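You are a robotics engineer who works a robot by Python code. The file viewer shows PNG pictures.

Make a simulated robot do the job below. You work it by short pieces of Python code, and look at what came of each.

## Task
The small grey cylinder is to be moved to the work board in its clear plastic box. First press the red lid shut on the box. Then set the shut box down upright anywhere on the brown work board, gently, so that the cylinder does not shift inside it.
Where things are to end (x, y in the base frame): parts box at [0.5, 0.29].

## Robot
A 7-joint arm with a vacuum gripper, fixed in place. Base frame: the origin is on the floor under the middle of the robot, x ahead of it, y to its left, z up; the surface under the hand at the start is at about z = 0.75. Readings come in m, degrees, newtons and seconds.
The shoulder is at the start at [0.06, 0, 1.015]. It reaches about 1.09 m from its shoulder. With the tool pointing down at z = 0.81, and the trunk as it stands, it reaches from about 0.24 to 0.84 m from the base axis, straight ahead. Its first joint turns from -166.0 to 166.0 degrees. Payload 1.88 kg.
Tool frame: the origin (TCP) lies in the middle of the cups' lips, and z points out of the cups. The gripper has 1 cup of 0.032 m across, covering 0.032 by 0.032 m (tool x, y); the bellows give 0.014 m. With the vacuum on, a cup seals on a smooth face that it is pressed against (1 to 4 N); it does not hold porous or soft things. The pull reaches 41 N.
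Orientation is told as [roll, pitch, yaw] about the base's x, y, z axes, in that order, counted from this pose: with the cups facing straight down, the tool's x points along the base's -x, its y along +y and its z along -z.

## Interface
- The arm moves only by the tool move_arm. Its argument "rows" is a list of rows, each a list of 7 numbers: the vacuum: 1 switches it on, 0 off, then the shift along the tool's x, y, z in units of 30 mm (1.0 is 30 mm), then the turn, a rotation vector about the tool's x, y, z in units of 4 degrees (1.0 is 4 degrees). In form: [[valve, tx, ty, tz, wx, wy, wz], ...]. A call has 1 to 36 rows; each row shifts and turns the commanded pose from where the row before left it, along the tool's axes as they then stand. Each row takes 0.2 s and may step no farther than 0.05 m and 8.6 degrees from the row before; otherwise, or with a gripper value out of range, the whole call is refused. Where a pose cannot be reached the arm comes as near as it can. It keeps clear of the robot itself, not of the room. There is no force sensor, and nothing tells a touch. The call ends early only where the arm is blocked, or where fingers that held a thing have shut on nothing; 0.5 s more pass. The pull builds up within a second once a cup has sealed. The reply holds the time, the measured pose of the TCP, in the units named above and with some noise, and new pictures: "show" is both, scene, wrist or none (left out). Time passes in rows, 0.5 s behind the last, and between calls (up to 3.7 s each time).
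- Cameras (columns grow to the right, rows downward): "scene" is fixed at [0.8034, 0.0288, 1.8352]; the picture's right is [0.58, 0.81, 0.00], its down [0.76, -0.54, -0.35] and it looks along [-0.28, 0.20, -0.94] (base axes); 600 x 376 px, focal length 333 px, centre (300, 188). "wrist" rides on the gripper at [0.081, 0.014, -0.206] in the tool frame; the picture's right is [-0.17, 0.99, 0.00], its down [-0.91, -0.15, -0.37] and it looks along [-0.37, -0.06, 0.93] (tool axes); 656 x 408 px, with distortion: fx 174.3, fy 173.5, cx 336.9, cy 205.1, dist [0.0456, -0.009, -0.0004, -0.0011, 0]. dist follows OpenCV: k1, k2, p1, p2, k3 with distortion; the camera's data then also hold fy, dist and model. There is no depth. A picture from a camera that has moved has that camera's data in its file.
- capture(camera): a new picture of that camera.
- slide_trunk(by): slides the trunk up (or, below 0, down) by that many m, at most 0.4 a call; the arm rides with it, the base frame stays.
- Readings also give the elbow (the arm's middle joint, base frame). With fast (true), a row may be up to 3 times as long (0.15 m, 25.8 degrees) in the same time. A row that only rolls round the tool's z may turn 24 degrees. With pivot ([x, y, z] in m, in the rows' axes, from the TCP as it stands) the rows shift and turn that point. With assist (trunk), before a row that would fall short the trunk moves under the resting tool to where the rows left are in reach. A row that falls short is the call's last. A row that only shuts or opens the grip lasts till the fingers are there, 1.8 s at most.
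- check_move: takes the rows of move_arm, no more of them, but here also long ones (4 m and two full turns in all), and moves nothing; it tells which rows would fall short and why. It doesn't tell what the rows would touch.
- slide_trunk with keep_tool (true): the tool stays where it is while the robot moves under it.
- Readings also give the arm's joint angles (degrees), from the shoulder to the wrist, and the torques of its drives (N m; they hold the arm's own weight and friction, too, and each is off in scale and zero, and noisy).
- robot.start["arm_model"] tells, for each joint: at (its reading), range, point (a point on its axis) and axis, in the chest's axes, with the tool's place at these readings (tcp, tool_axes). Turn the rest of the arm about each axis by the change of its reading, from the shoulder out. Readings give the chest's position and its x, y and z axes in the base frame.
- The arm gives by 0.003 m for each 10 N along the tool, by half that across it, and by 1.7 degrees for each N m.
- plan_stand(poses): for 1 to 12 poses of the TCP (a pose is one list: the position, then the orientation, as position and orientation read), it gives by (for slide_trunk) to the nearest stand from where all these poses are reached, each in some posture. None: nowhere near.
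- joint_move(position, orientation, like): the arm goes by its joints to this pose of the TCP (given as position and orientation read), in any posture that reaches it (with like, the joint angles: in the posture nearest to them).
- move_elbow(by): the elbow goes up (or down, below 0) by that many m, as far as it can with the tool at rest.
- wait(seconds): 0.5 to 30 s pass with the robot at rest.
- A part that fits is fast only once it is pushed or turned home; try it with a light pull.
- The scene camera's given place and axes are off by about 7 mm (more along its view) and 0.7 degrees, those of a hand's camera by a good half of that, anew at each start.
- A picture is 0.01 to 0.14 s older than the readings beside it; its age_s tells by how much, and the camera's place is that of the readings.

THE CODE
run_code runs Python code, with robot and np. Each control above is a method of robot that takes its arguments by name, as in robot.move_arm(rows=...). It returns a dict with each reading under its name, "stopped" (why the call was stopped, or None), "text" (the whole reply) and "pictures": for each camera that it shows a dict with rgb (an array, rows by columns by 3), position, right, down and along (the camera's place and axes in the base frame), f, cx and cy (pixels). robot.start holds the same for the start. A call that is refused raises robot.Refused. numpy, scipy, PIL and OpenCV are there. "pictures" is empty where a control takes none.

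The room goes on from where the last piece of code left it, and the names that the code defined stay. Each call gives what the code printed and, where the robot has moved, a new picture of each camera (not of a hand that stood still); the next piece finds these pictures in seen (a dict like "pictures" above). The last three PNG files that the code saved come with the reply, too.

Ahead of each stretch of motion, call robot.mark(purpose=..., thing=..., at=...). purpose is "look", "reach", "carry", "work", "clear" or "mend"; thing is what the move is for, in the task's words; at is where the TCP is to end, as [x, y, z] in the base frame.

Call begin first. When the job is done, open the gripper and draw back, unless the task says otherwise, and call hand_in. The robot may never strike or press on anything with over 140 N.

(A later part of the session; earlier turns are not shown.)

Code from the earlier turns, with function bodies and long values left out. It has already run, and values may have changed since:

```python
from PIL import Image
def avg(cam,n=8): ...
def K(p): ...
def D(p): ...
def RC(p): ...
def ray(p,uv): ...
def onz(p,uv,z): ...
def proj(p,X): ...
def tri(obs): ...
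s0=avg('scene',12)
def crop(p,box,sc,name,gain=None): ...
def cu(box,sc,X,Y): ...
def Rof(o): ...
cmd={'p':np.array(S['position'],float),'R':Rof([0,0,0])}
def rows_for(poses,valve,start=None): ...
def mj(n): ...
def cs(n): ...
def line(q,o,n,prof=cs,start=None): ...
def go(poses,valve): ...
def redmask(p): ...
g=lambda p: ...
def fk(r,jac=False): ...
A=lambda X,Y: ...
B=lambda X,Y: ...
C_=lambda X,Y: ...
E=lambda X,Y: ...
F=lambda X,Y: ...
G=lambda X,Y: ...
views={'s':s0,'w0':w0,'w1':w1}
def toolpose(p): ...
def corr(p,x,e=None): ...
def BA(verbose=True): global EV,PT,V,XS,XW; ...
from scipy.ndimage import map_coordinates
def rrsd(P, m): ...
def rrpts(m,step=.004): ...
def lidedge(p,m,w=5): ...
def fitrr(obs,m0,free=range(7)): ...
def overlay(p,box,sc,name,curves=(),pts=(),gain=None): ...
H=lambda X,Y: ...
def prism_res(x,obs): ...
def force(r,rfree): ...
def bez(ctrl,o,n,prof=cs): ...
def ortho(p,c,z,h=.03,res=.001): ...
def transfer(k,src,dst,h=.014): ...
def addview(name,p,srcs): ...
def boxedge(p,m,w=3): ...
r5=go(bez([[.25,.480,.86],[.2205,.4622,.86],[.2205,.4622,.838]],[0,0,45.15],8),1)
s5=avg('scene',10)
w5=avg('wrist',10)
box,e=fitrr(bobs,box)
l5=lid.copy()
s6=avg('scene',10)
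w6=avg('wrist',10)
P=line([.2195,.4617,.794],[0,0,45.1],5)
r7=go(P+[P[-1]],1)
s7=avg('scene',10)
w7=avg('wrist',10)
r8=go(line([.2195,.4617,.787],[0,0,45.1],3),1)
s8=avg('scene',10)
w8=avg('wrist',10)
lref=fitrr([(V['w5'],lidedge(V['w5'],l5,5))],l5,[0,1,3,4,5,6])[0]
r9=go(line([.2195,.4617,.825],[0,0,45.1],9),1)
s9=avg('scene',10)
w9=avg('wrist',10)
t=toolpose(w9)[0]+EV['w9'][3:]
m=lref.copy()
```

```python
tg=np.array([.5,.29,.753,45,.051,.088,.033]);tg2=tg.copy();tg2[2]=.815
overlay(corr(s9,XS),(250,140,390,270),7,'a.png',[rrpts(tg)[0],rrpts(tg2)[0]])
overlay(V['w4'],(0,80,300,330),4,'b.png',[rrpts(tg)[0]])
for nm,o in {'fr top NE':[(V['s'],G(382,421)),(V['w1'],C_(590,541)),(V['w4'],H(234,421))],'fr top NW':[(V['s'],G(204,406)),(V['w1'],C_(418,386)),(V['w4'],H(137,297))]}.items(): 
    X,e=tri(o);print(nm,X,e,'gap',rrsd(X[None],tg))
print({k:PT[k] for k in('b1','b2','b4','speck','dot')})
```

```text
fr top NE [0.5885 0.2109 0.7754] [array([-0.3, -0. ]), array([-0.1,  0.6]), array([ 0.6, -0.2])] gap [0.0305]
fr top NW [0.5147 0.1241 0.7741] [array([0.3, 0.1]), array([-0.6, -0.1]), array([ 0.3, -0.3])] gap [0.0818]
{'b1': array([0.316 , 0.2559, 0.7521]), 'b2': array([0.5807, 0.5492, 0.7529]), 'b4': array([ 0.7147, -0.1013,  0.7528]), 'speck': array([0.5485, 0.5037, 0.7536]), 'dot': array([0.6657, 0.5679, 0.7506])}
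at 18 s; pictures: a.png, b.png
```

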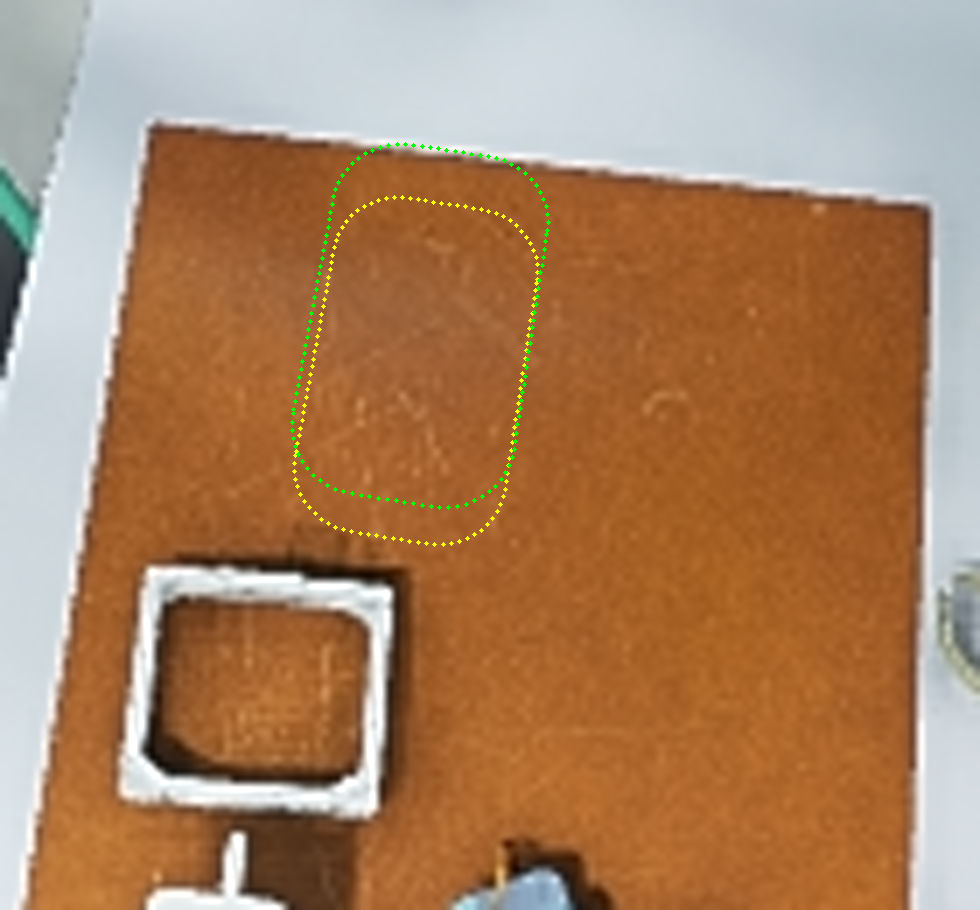

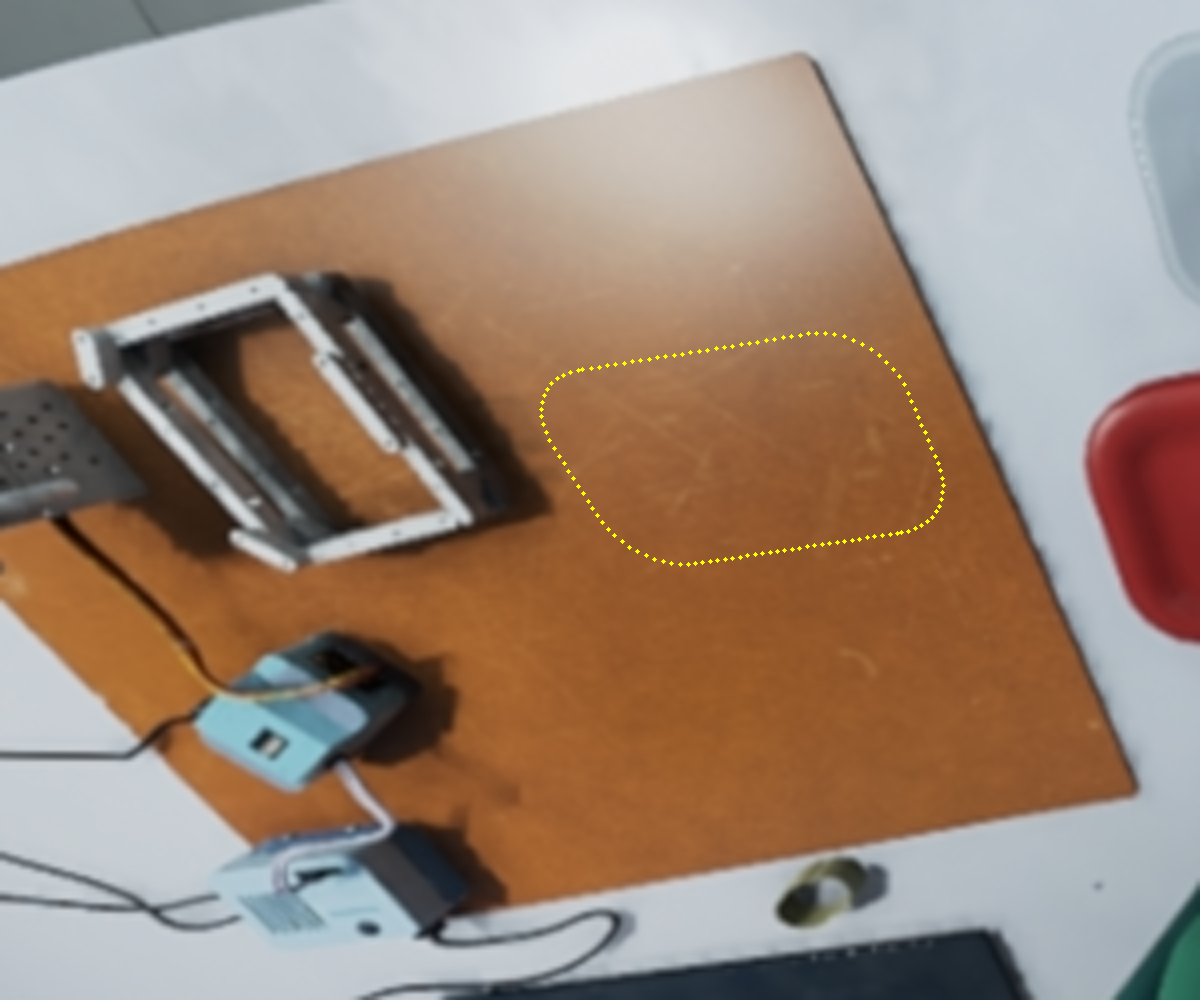

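```python
P=bez([[.27,.431,.855],[.501,.2912,.862],[.501,.2912,.817]],[0,0,45.1],23,mj)
print(robot.check_move(rows=rows_for(P,1))['text'])
robot.mark(purpose='carry',thing='parts box',at=[.5,.29,.806])
r10=go(P,1)
s10=avg('scene',10); w10=avg('wrist',10)
t=toolpose(w10)[0];m=lref.copy();m[:3]=t;m[2]+=.006;c=corr(w10,XW)
print(t,fitrr([(c,lidedge(c,m,5))],m,[0,1,2,3])[0][:4])
crop(s10,(260,70,370,240),6,'b.png');
```

```text
every row is in reach
cmd [0.501  0.2912 0.817 ]
time: 22.9
position: [0.5006, 0.291, 0.8189]
orientation: [-0.2, 0.1, 45.2]
joint angles: [-33.4, 20.2, 13.7, 96.7, -15.6, 57.8, -27.2]
joint torques: [-0.42, 1.36, 3.02, 4.78, -0.15, -0.03, -0.04]
elbow: [0.2401, 0.1159, 1.3433]
joints allow a turn about the tool's z of: [200.0, -140.0]
trunk travel left (down, up): [-0.458, 0.132]
chest position: [-0.0008, 0.0005, 1.0145]
chest axes: [[1.0, 0.0, 0.0006], [0.0, 1.0, -0.0004], [-0.0006, 0.0004, 1.0]] | stopped: None
[0.5021 0.2904 0.8198] [ 0.4996  0.2888  0.8366 47.6109]
at 23 s; pictures: scene, wrist, b.png
```

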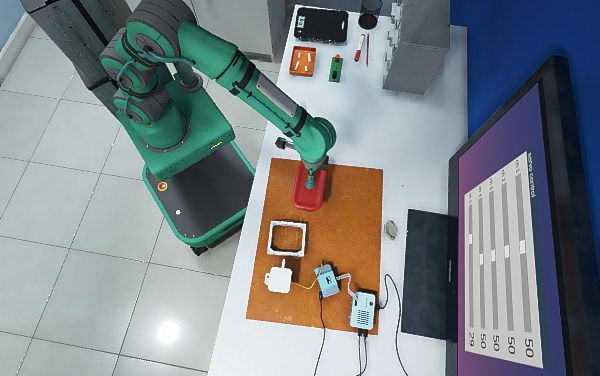

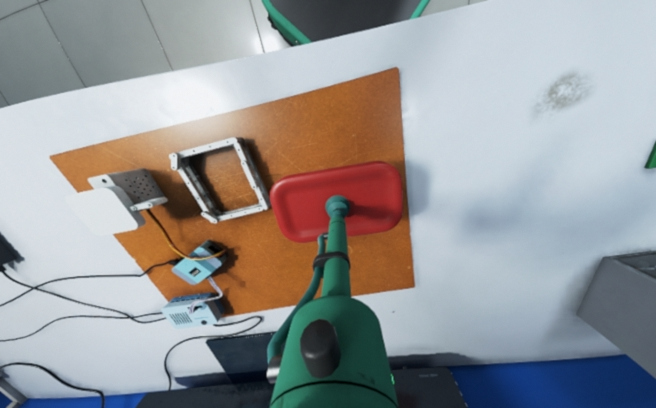

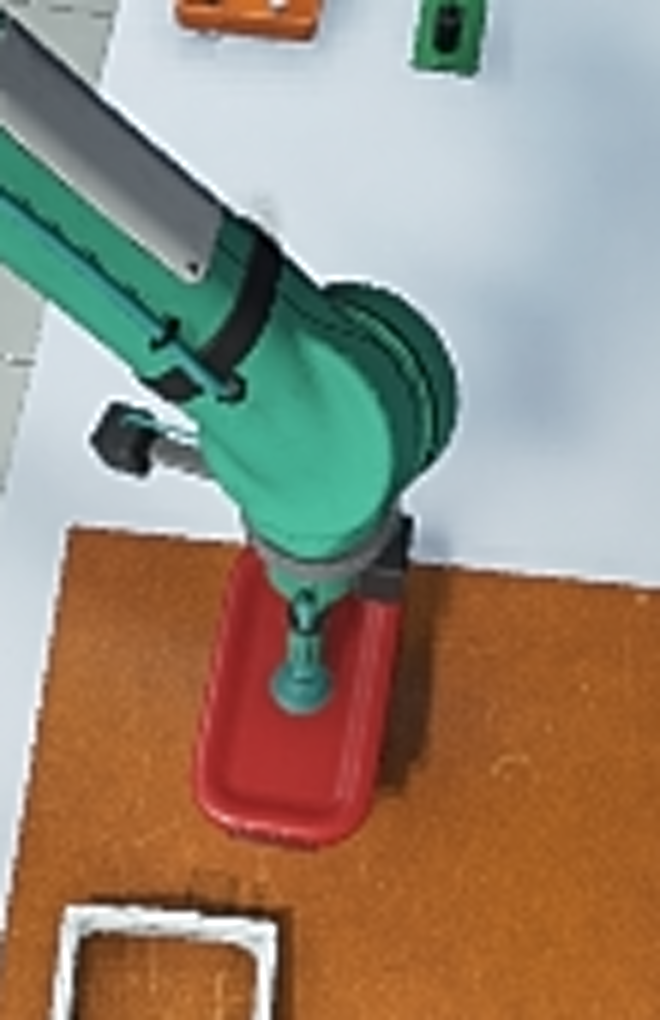

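```python
Image.fromarray(np.vstack([crop(p,(260,150,415,250),6,None) for p in(w9,w10)])).save('a.png')
for nm,p in(('w5',w5),('w8',w8),('w9',w9),('w10',w10)):
    rm=redmask(p)[185:205,335:340].mean(1);i=np.where(rm<20)[0][0];print(nm,185+i-1+(rm[i-1]-20)/(rm[i-1]-rm[i]))
```

```text
w5 194.05994423791822
w8 195.81687242798353
w9 195.93344637558286
w10 195.09017560512578
at 23 s; pictures: a.png
```

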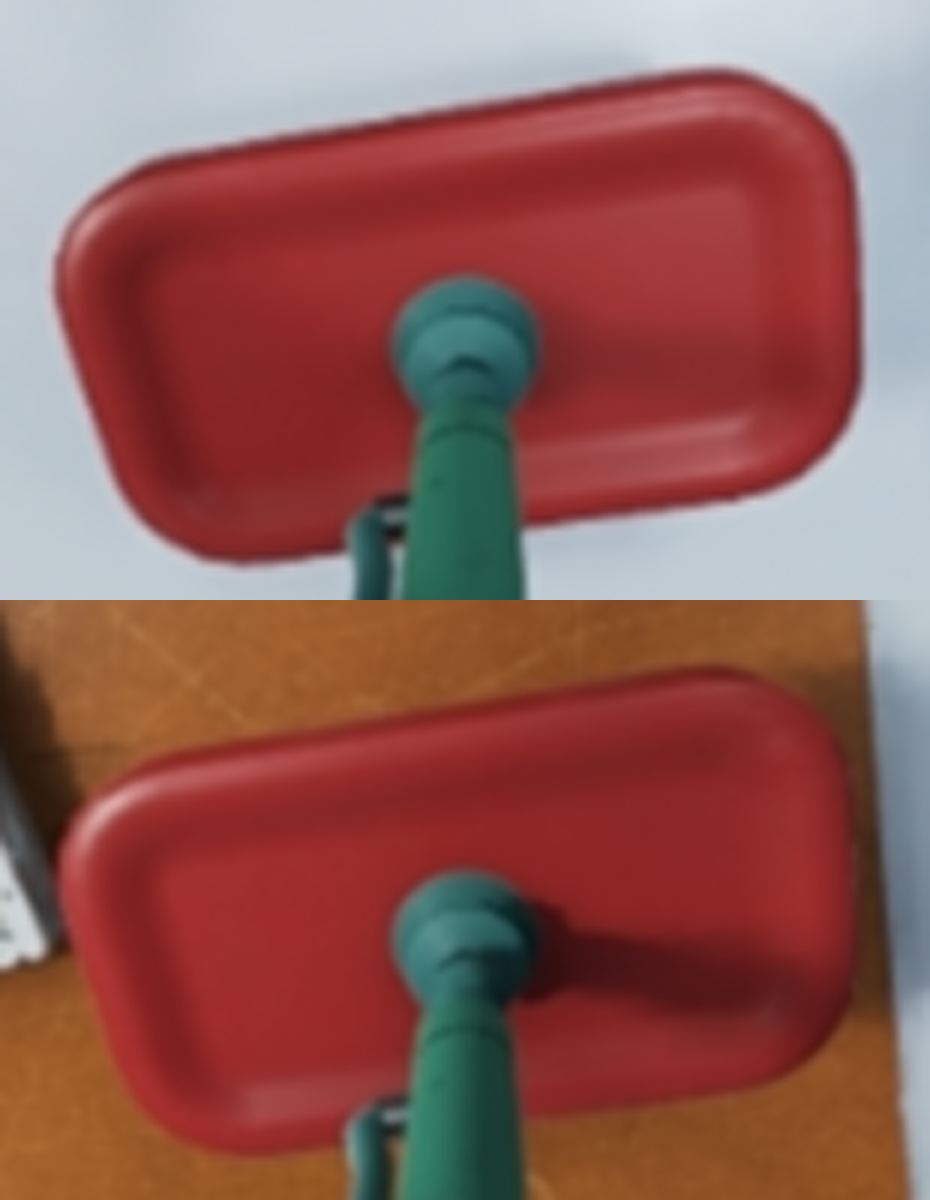

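```python
robot.mark(purpose='carry',thing='parts box',at=[.5,.29,.809])
r11=go(line([.501,.2912,.8035],[0,0,45.1],8),1)
s11=avg('scene',6); w11=avg('wrist',6)
print(toolpose(w11)[0],fk(r11),force(r11,r10))
rm=redmask(w11)[185:205,335:340].mean(1);i=np.where(rm<20)[0][0];print(185+i-1+(rm[i-1]-20)/(rm[i-1]-rm[i]))
Image.fromarray(np.hstack([crop(p,(280,150,340,230),9,None) for p in(s10,s11)])).save('b.png')
```

```text
cmd [0.501  0.2912 0.8035]
time: 24.6
position: [0.4998, 0.2898, 0.8108]
orientation: [-0.1, -0.2, 45.3]
joint angles: [-33.3, 20.6, 14.3, 96.7, -15.0, 56.3, -26.9]
joint torques: [-0.7, 8.28, 7.97, 6.55, 0.36, -0.54, 0.0]
elbow: [0.2397, 0.12, 1.3413]
joints allow a turn about the tool's z of: [200.0, -140.0]
trunk travel left (down, up): [-0.458, 0.132]
chest position: [-0.0005, -0.001, 1.0147]
chest axes: [[1.0, -0.0001, 0.0011], [0.0001, 1.0, 0.0001], [-0.0011, -0.0001, 1.0]] | stopped: None
[0.5012 0.291  0.8112] (array([0.502 , 0.2885, 0.8114]), array([-0.0463, -0.2615, 45.2301])) [-3.2564 -3.2481 14.4862]
195.01825396825396
at 25 s; pictures: scene, wrist, b.png
```

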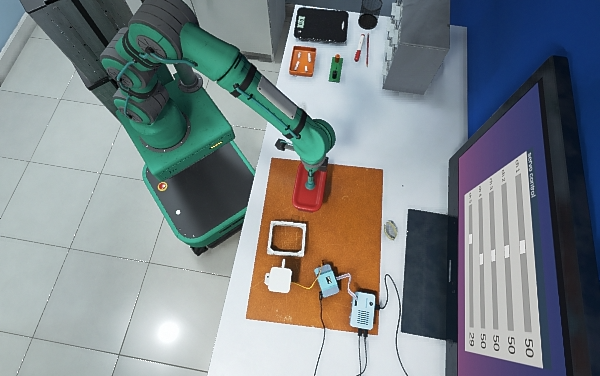

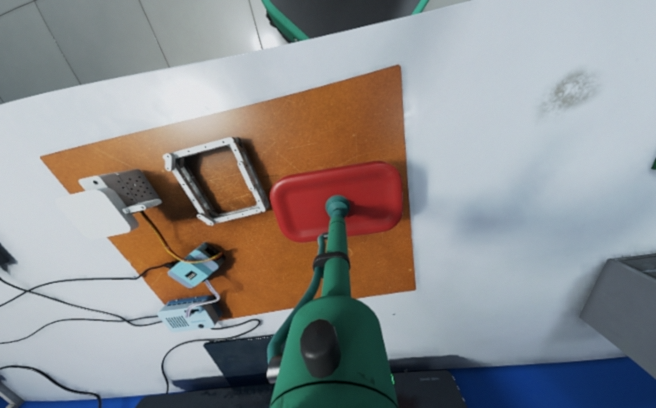

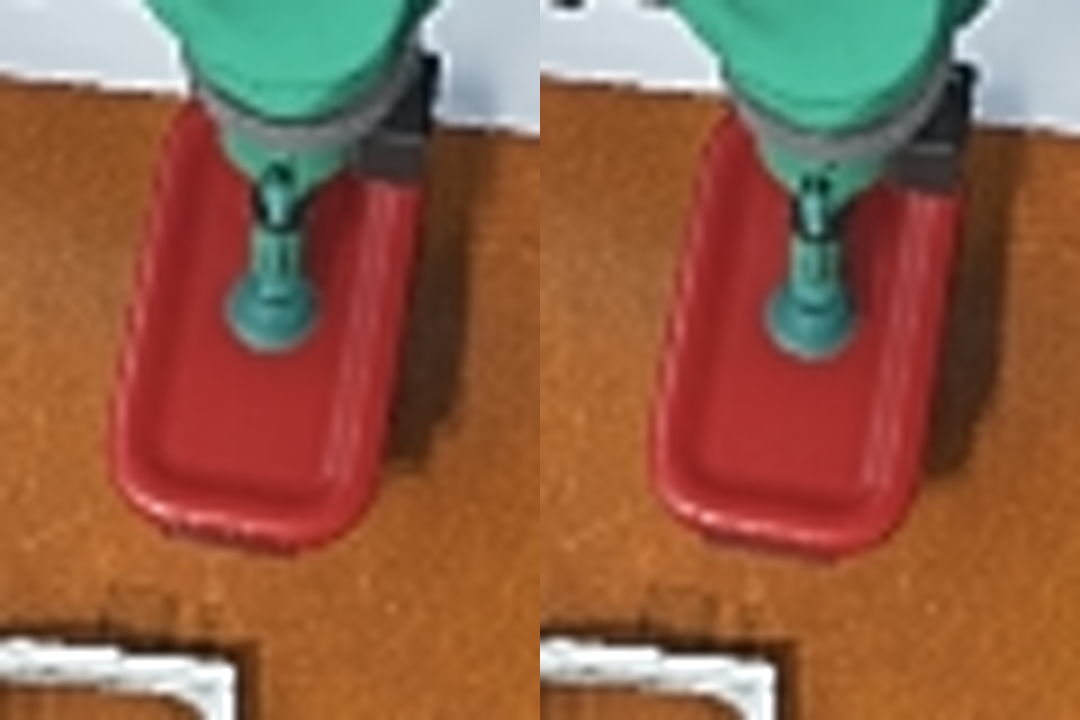

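```python
robot.mark(purpose='clear',thing='parts box',at=[.47,.273,.94])
p0=cmd['p'].copy();R_=cmd['R'].copy()
P=[(p0+[0,0,dz],R_) for dz in(0,0,.001,.002)]
cmd['p']=P[-1][0];Q=bez([[.501,.2912,.89],[.47,.273,.94]],[0,0,45.1],9,mj);cmd['p']=p0
r12=go(P+Q,0)
s12=avg('scene',8); w12=avg('wrist',8)
c=corr(w12,XW);m=lref.copy();m[:3]=[.501,.29,.8145]
def lidedge2(p,m,w=4):
    P,N=rrpts(m);u=proj(p,P);n=proj(p,P+N*.001)-u;n/=np.linalg.norm(n,axis=1)[:,None]
    a=np.asarray(p['rgb'],float);t=np.arange(-w,w+.01,.1);out=[]
    for ui,ni in zip(u,n):
        q=ui+t[:,None]*ni; pr=np.array([map_coordinates(a[...,c],[q[:,1],q[:,0]],order=1) for c in range(3)]);d=pr[1]-pr[2]
        if d[0]>10 or d[-1]<20 or (pr[1]-pr[0]).max()>0: continue
        i=np.where(d<(d[0]+d[-1])/2)[0][-1];out.append(ui+ni*t[i])
    return np.array(out)
f=fitrr([(c,lidedge2(c,m))],m,[0,1,2,3]);print(f)
overlay(c,(200,110,460,290),5,'a.png',[rrpts(f[0])[0]])
Image.fromarray(np.hstack([crop(p,(235,0,420,345),3,None) for p in(s0,s12)])).save('b.png')
```

```text
cmd [0.47  0.273 0.94 ]
time: 28.4
position: [0.4696, 0.272, 0.9399]
orientation: [-0.1, -0.2, 45.3]
joint angles: [-33.5, 9.6, 8.5, 99.1, -20.6, 73.8, -32.3]
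joint torques: [-0.28, -16.41, -13.91, -8.49, -0.02, 0.2, -0.05]
elbow: [0.1694, 0.0684, 1.3871]
joints allow a turn about the tool's z of: [200.0, -140.0]
trunk travel left (down, up): [-0.458, 0.132]
chest position: [0.0002, 0.0007, 1.014]
chest axes: [[1.0, 0.0, -0.0003], [0.0, 1.0, -0.0008], [0.0003, 0.0008, 1.0]] | stopped: None
(array([ 0.5022,  0.2895,  0.8139, 44.9615,  0.0508,  0.086 ,  0.0334]), np.float64(0.11874766375143962))
at 28 s; pictures: scene, wrist, a.png, b.png
```

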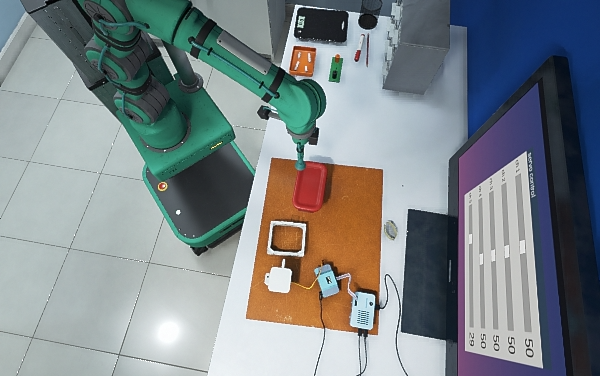

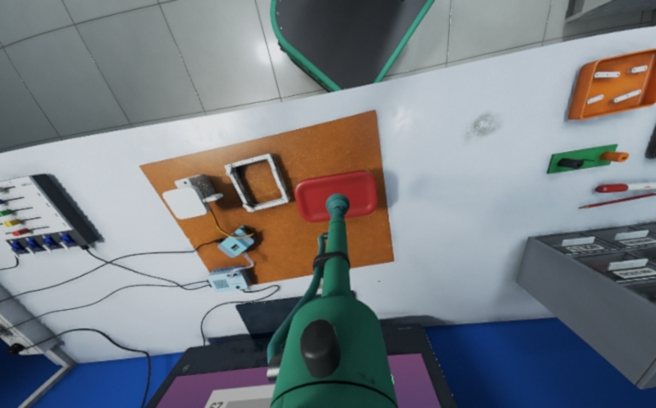

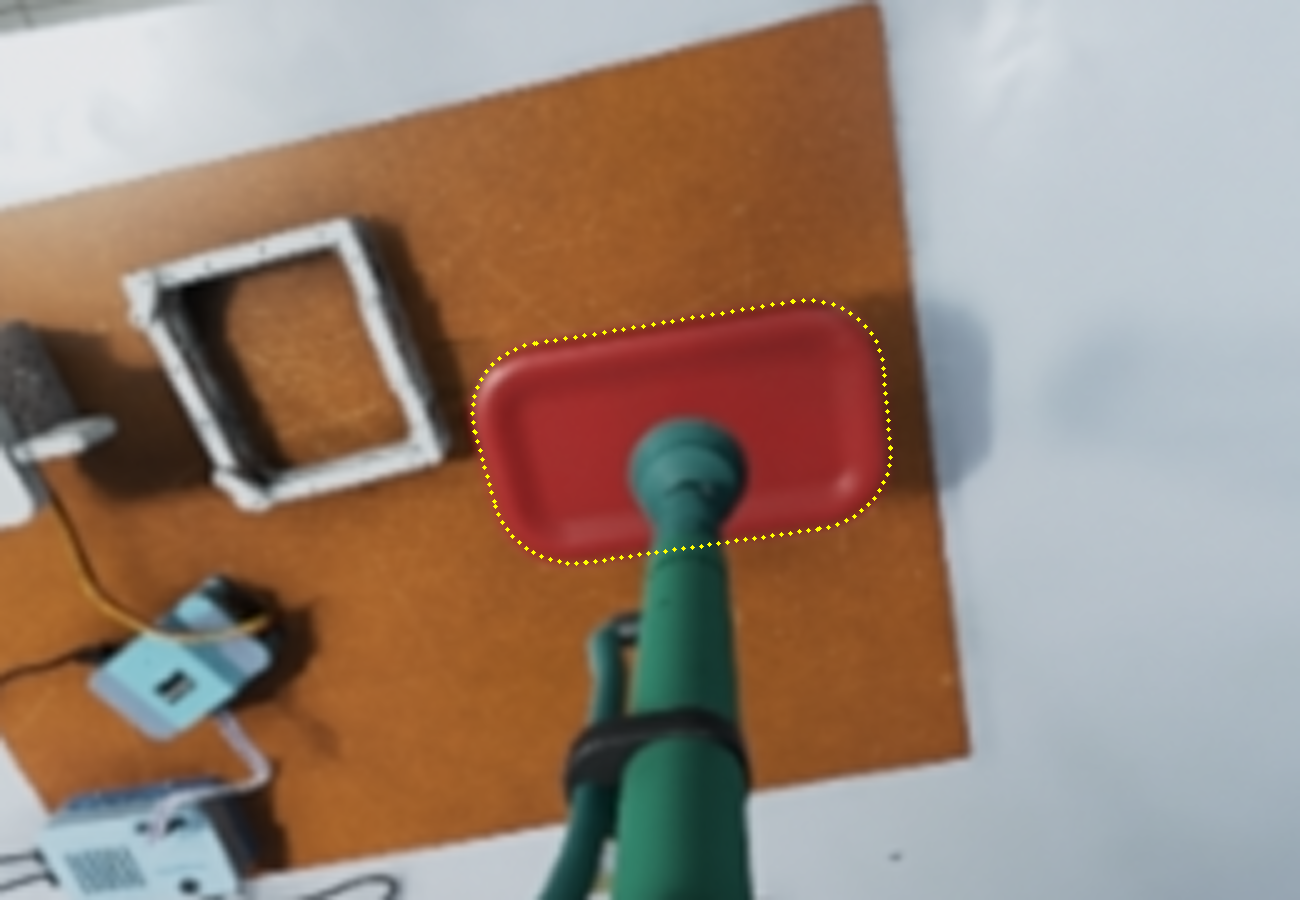

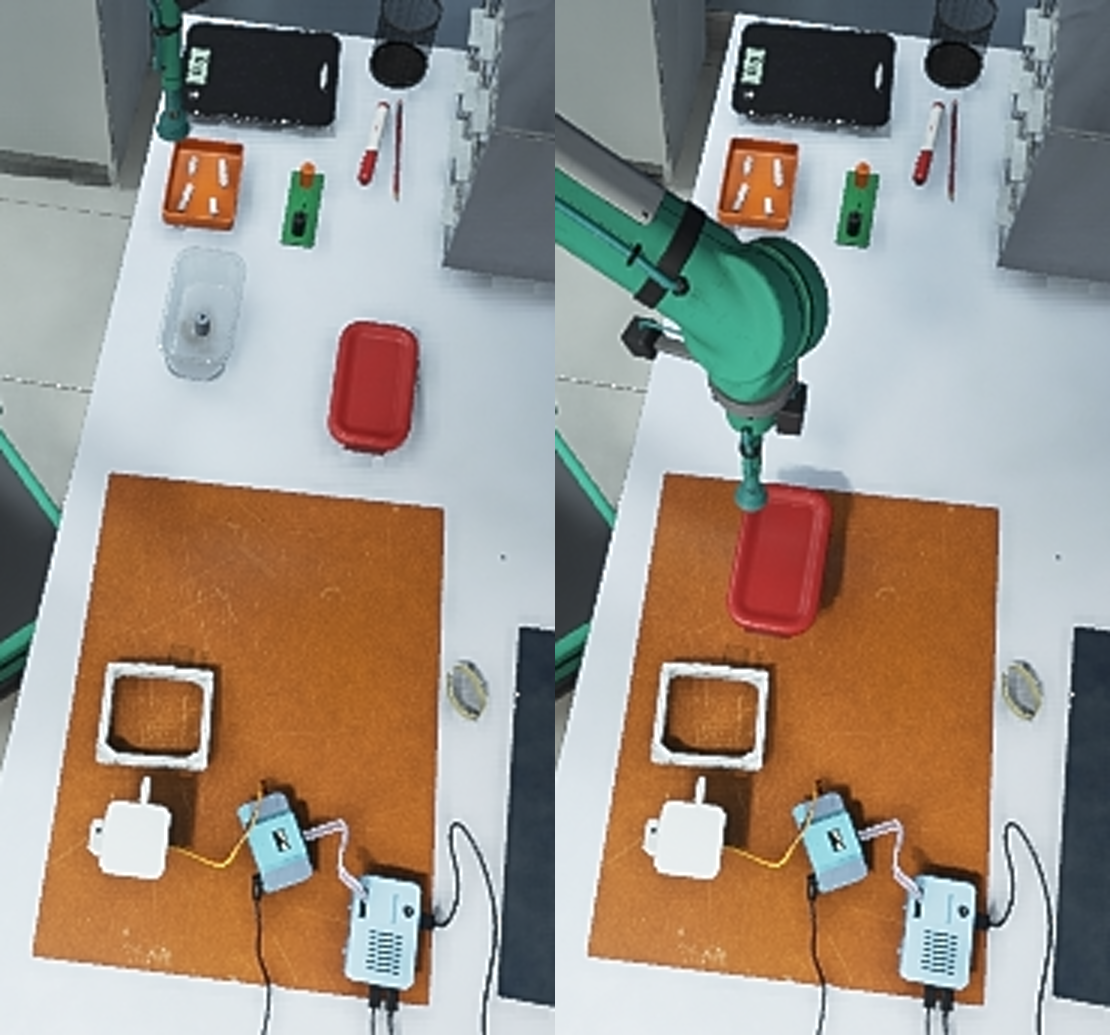

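Request:
hand_in()

```text
Handed in.
```

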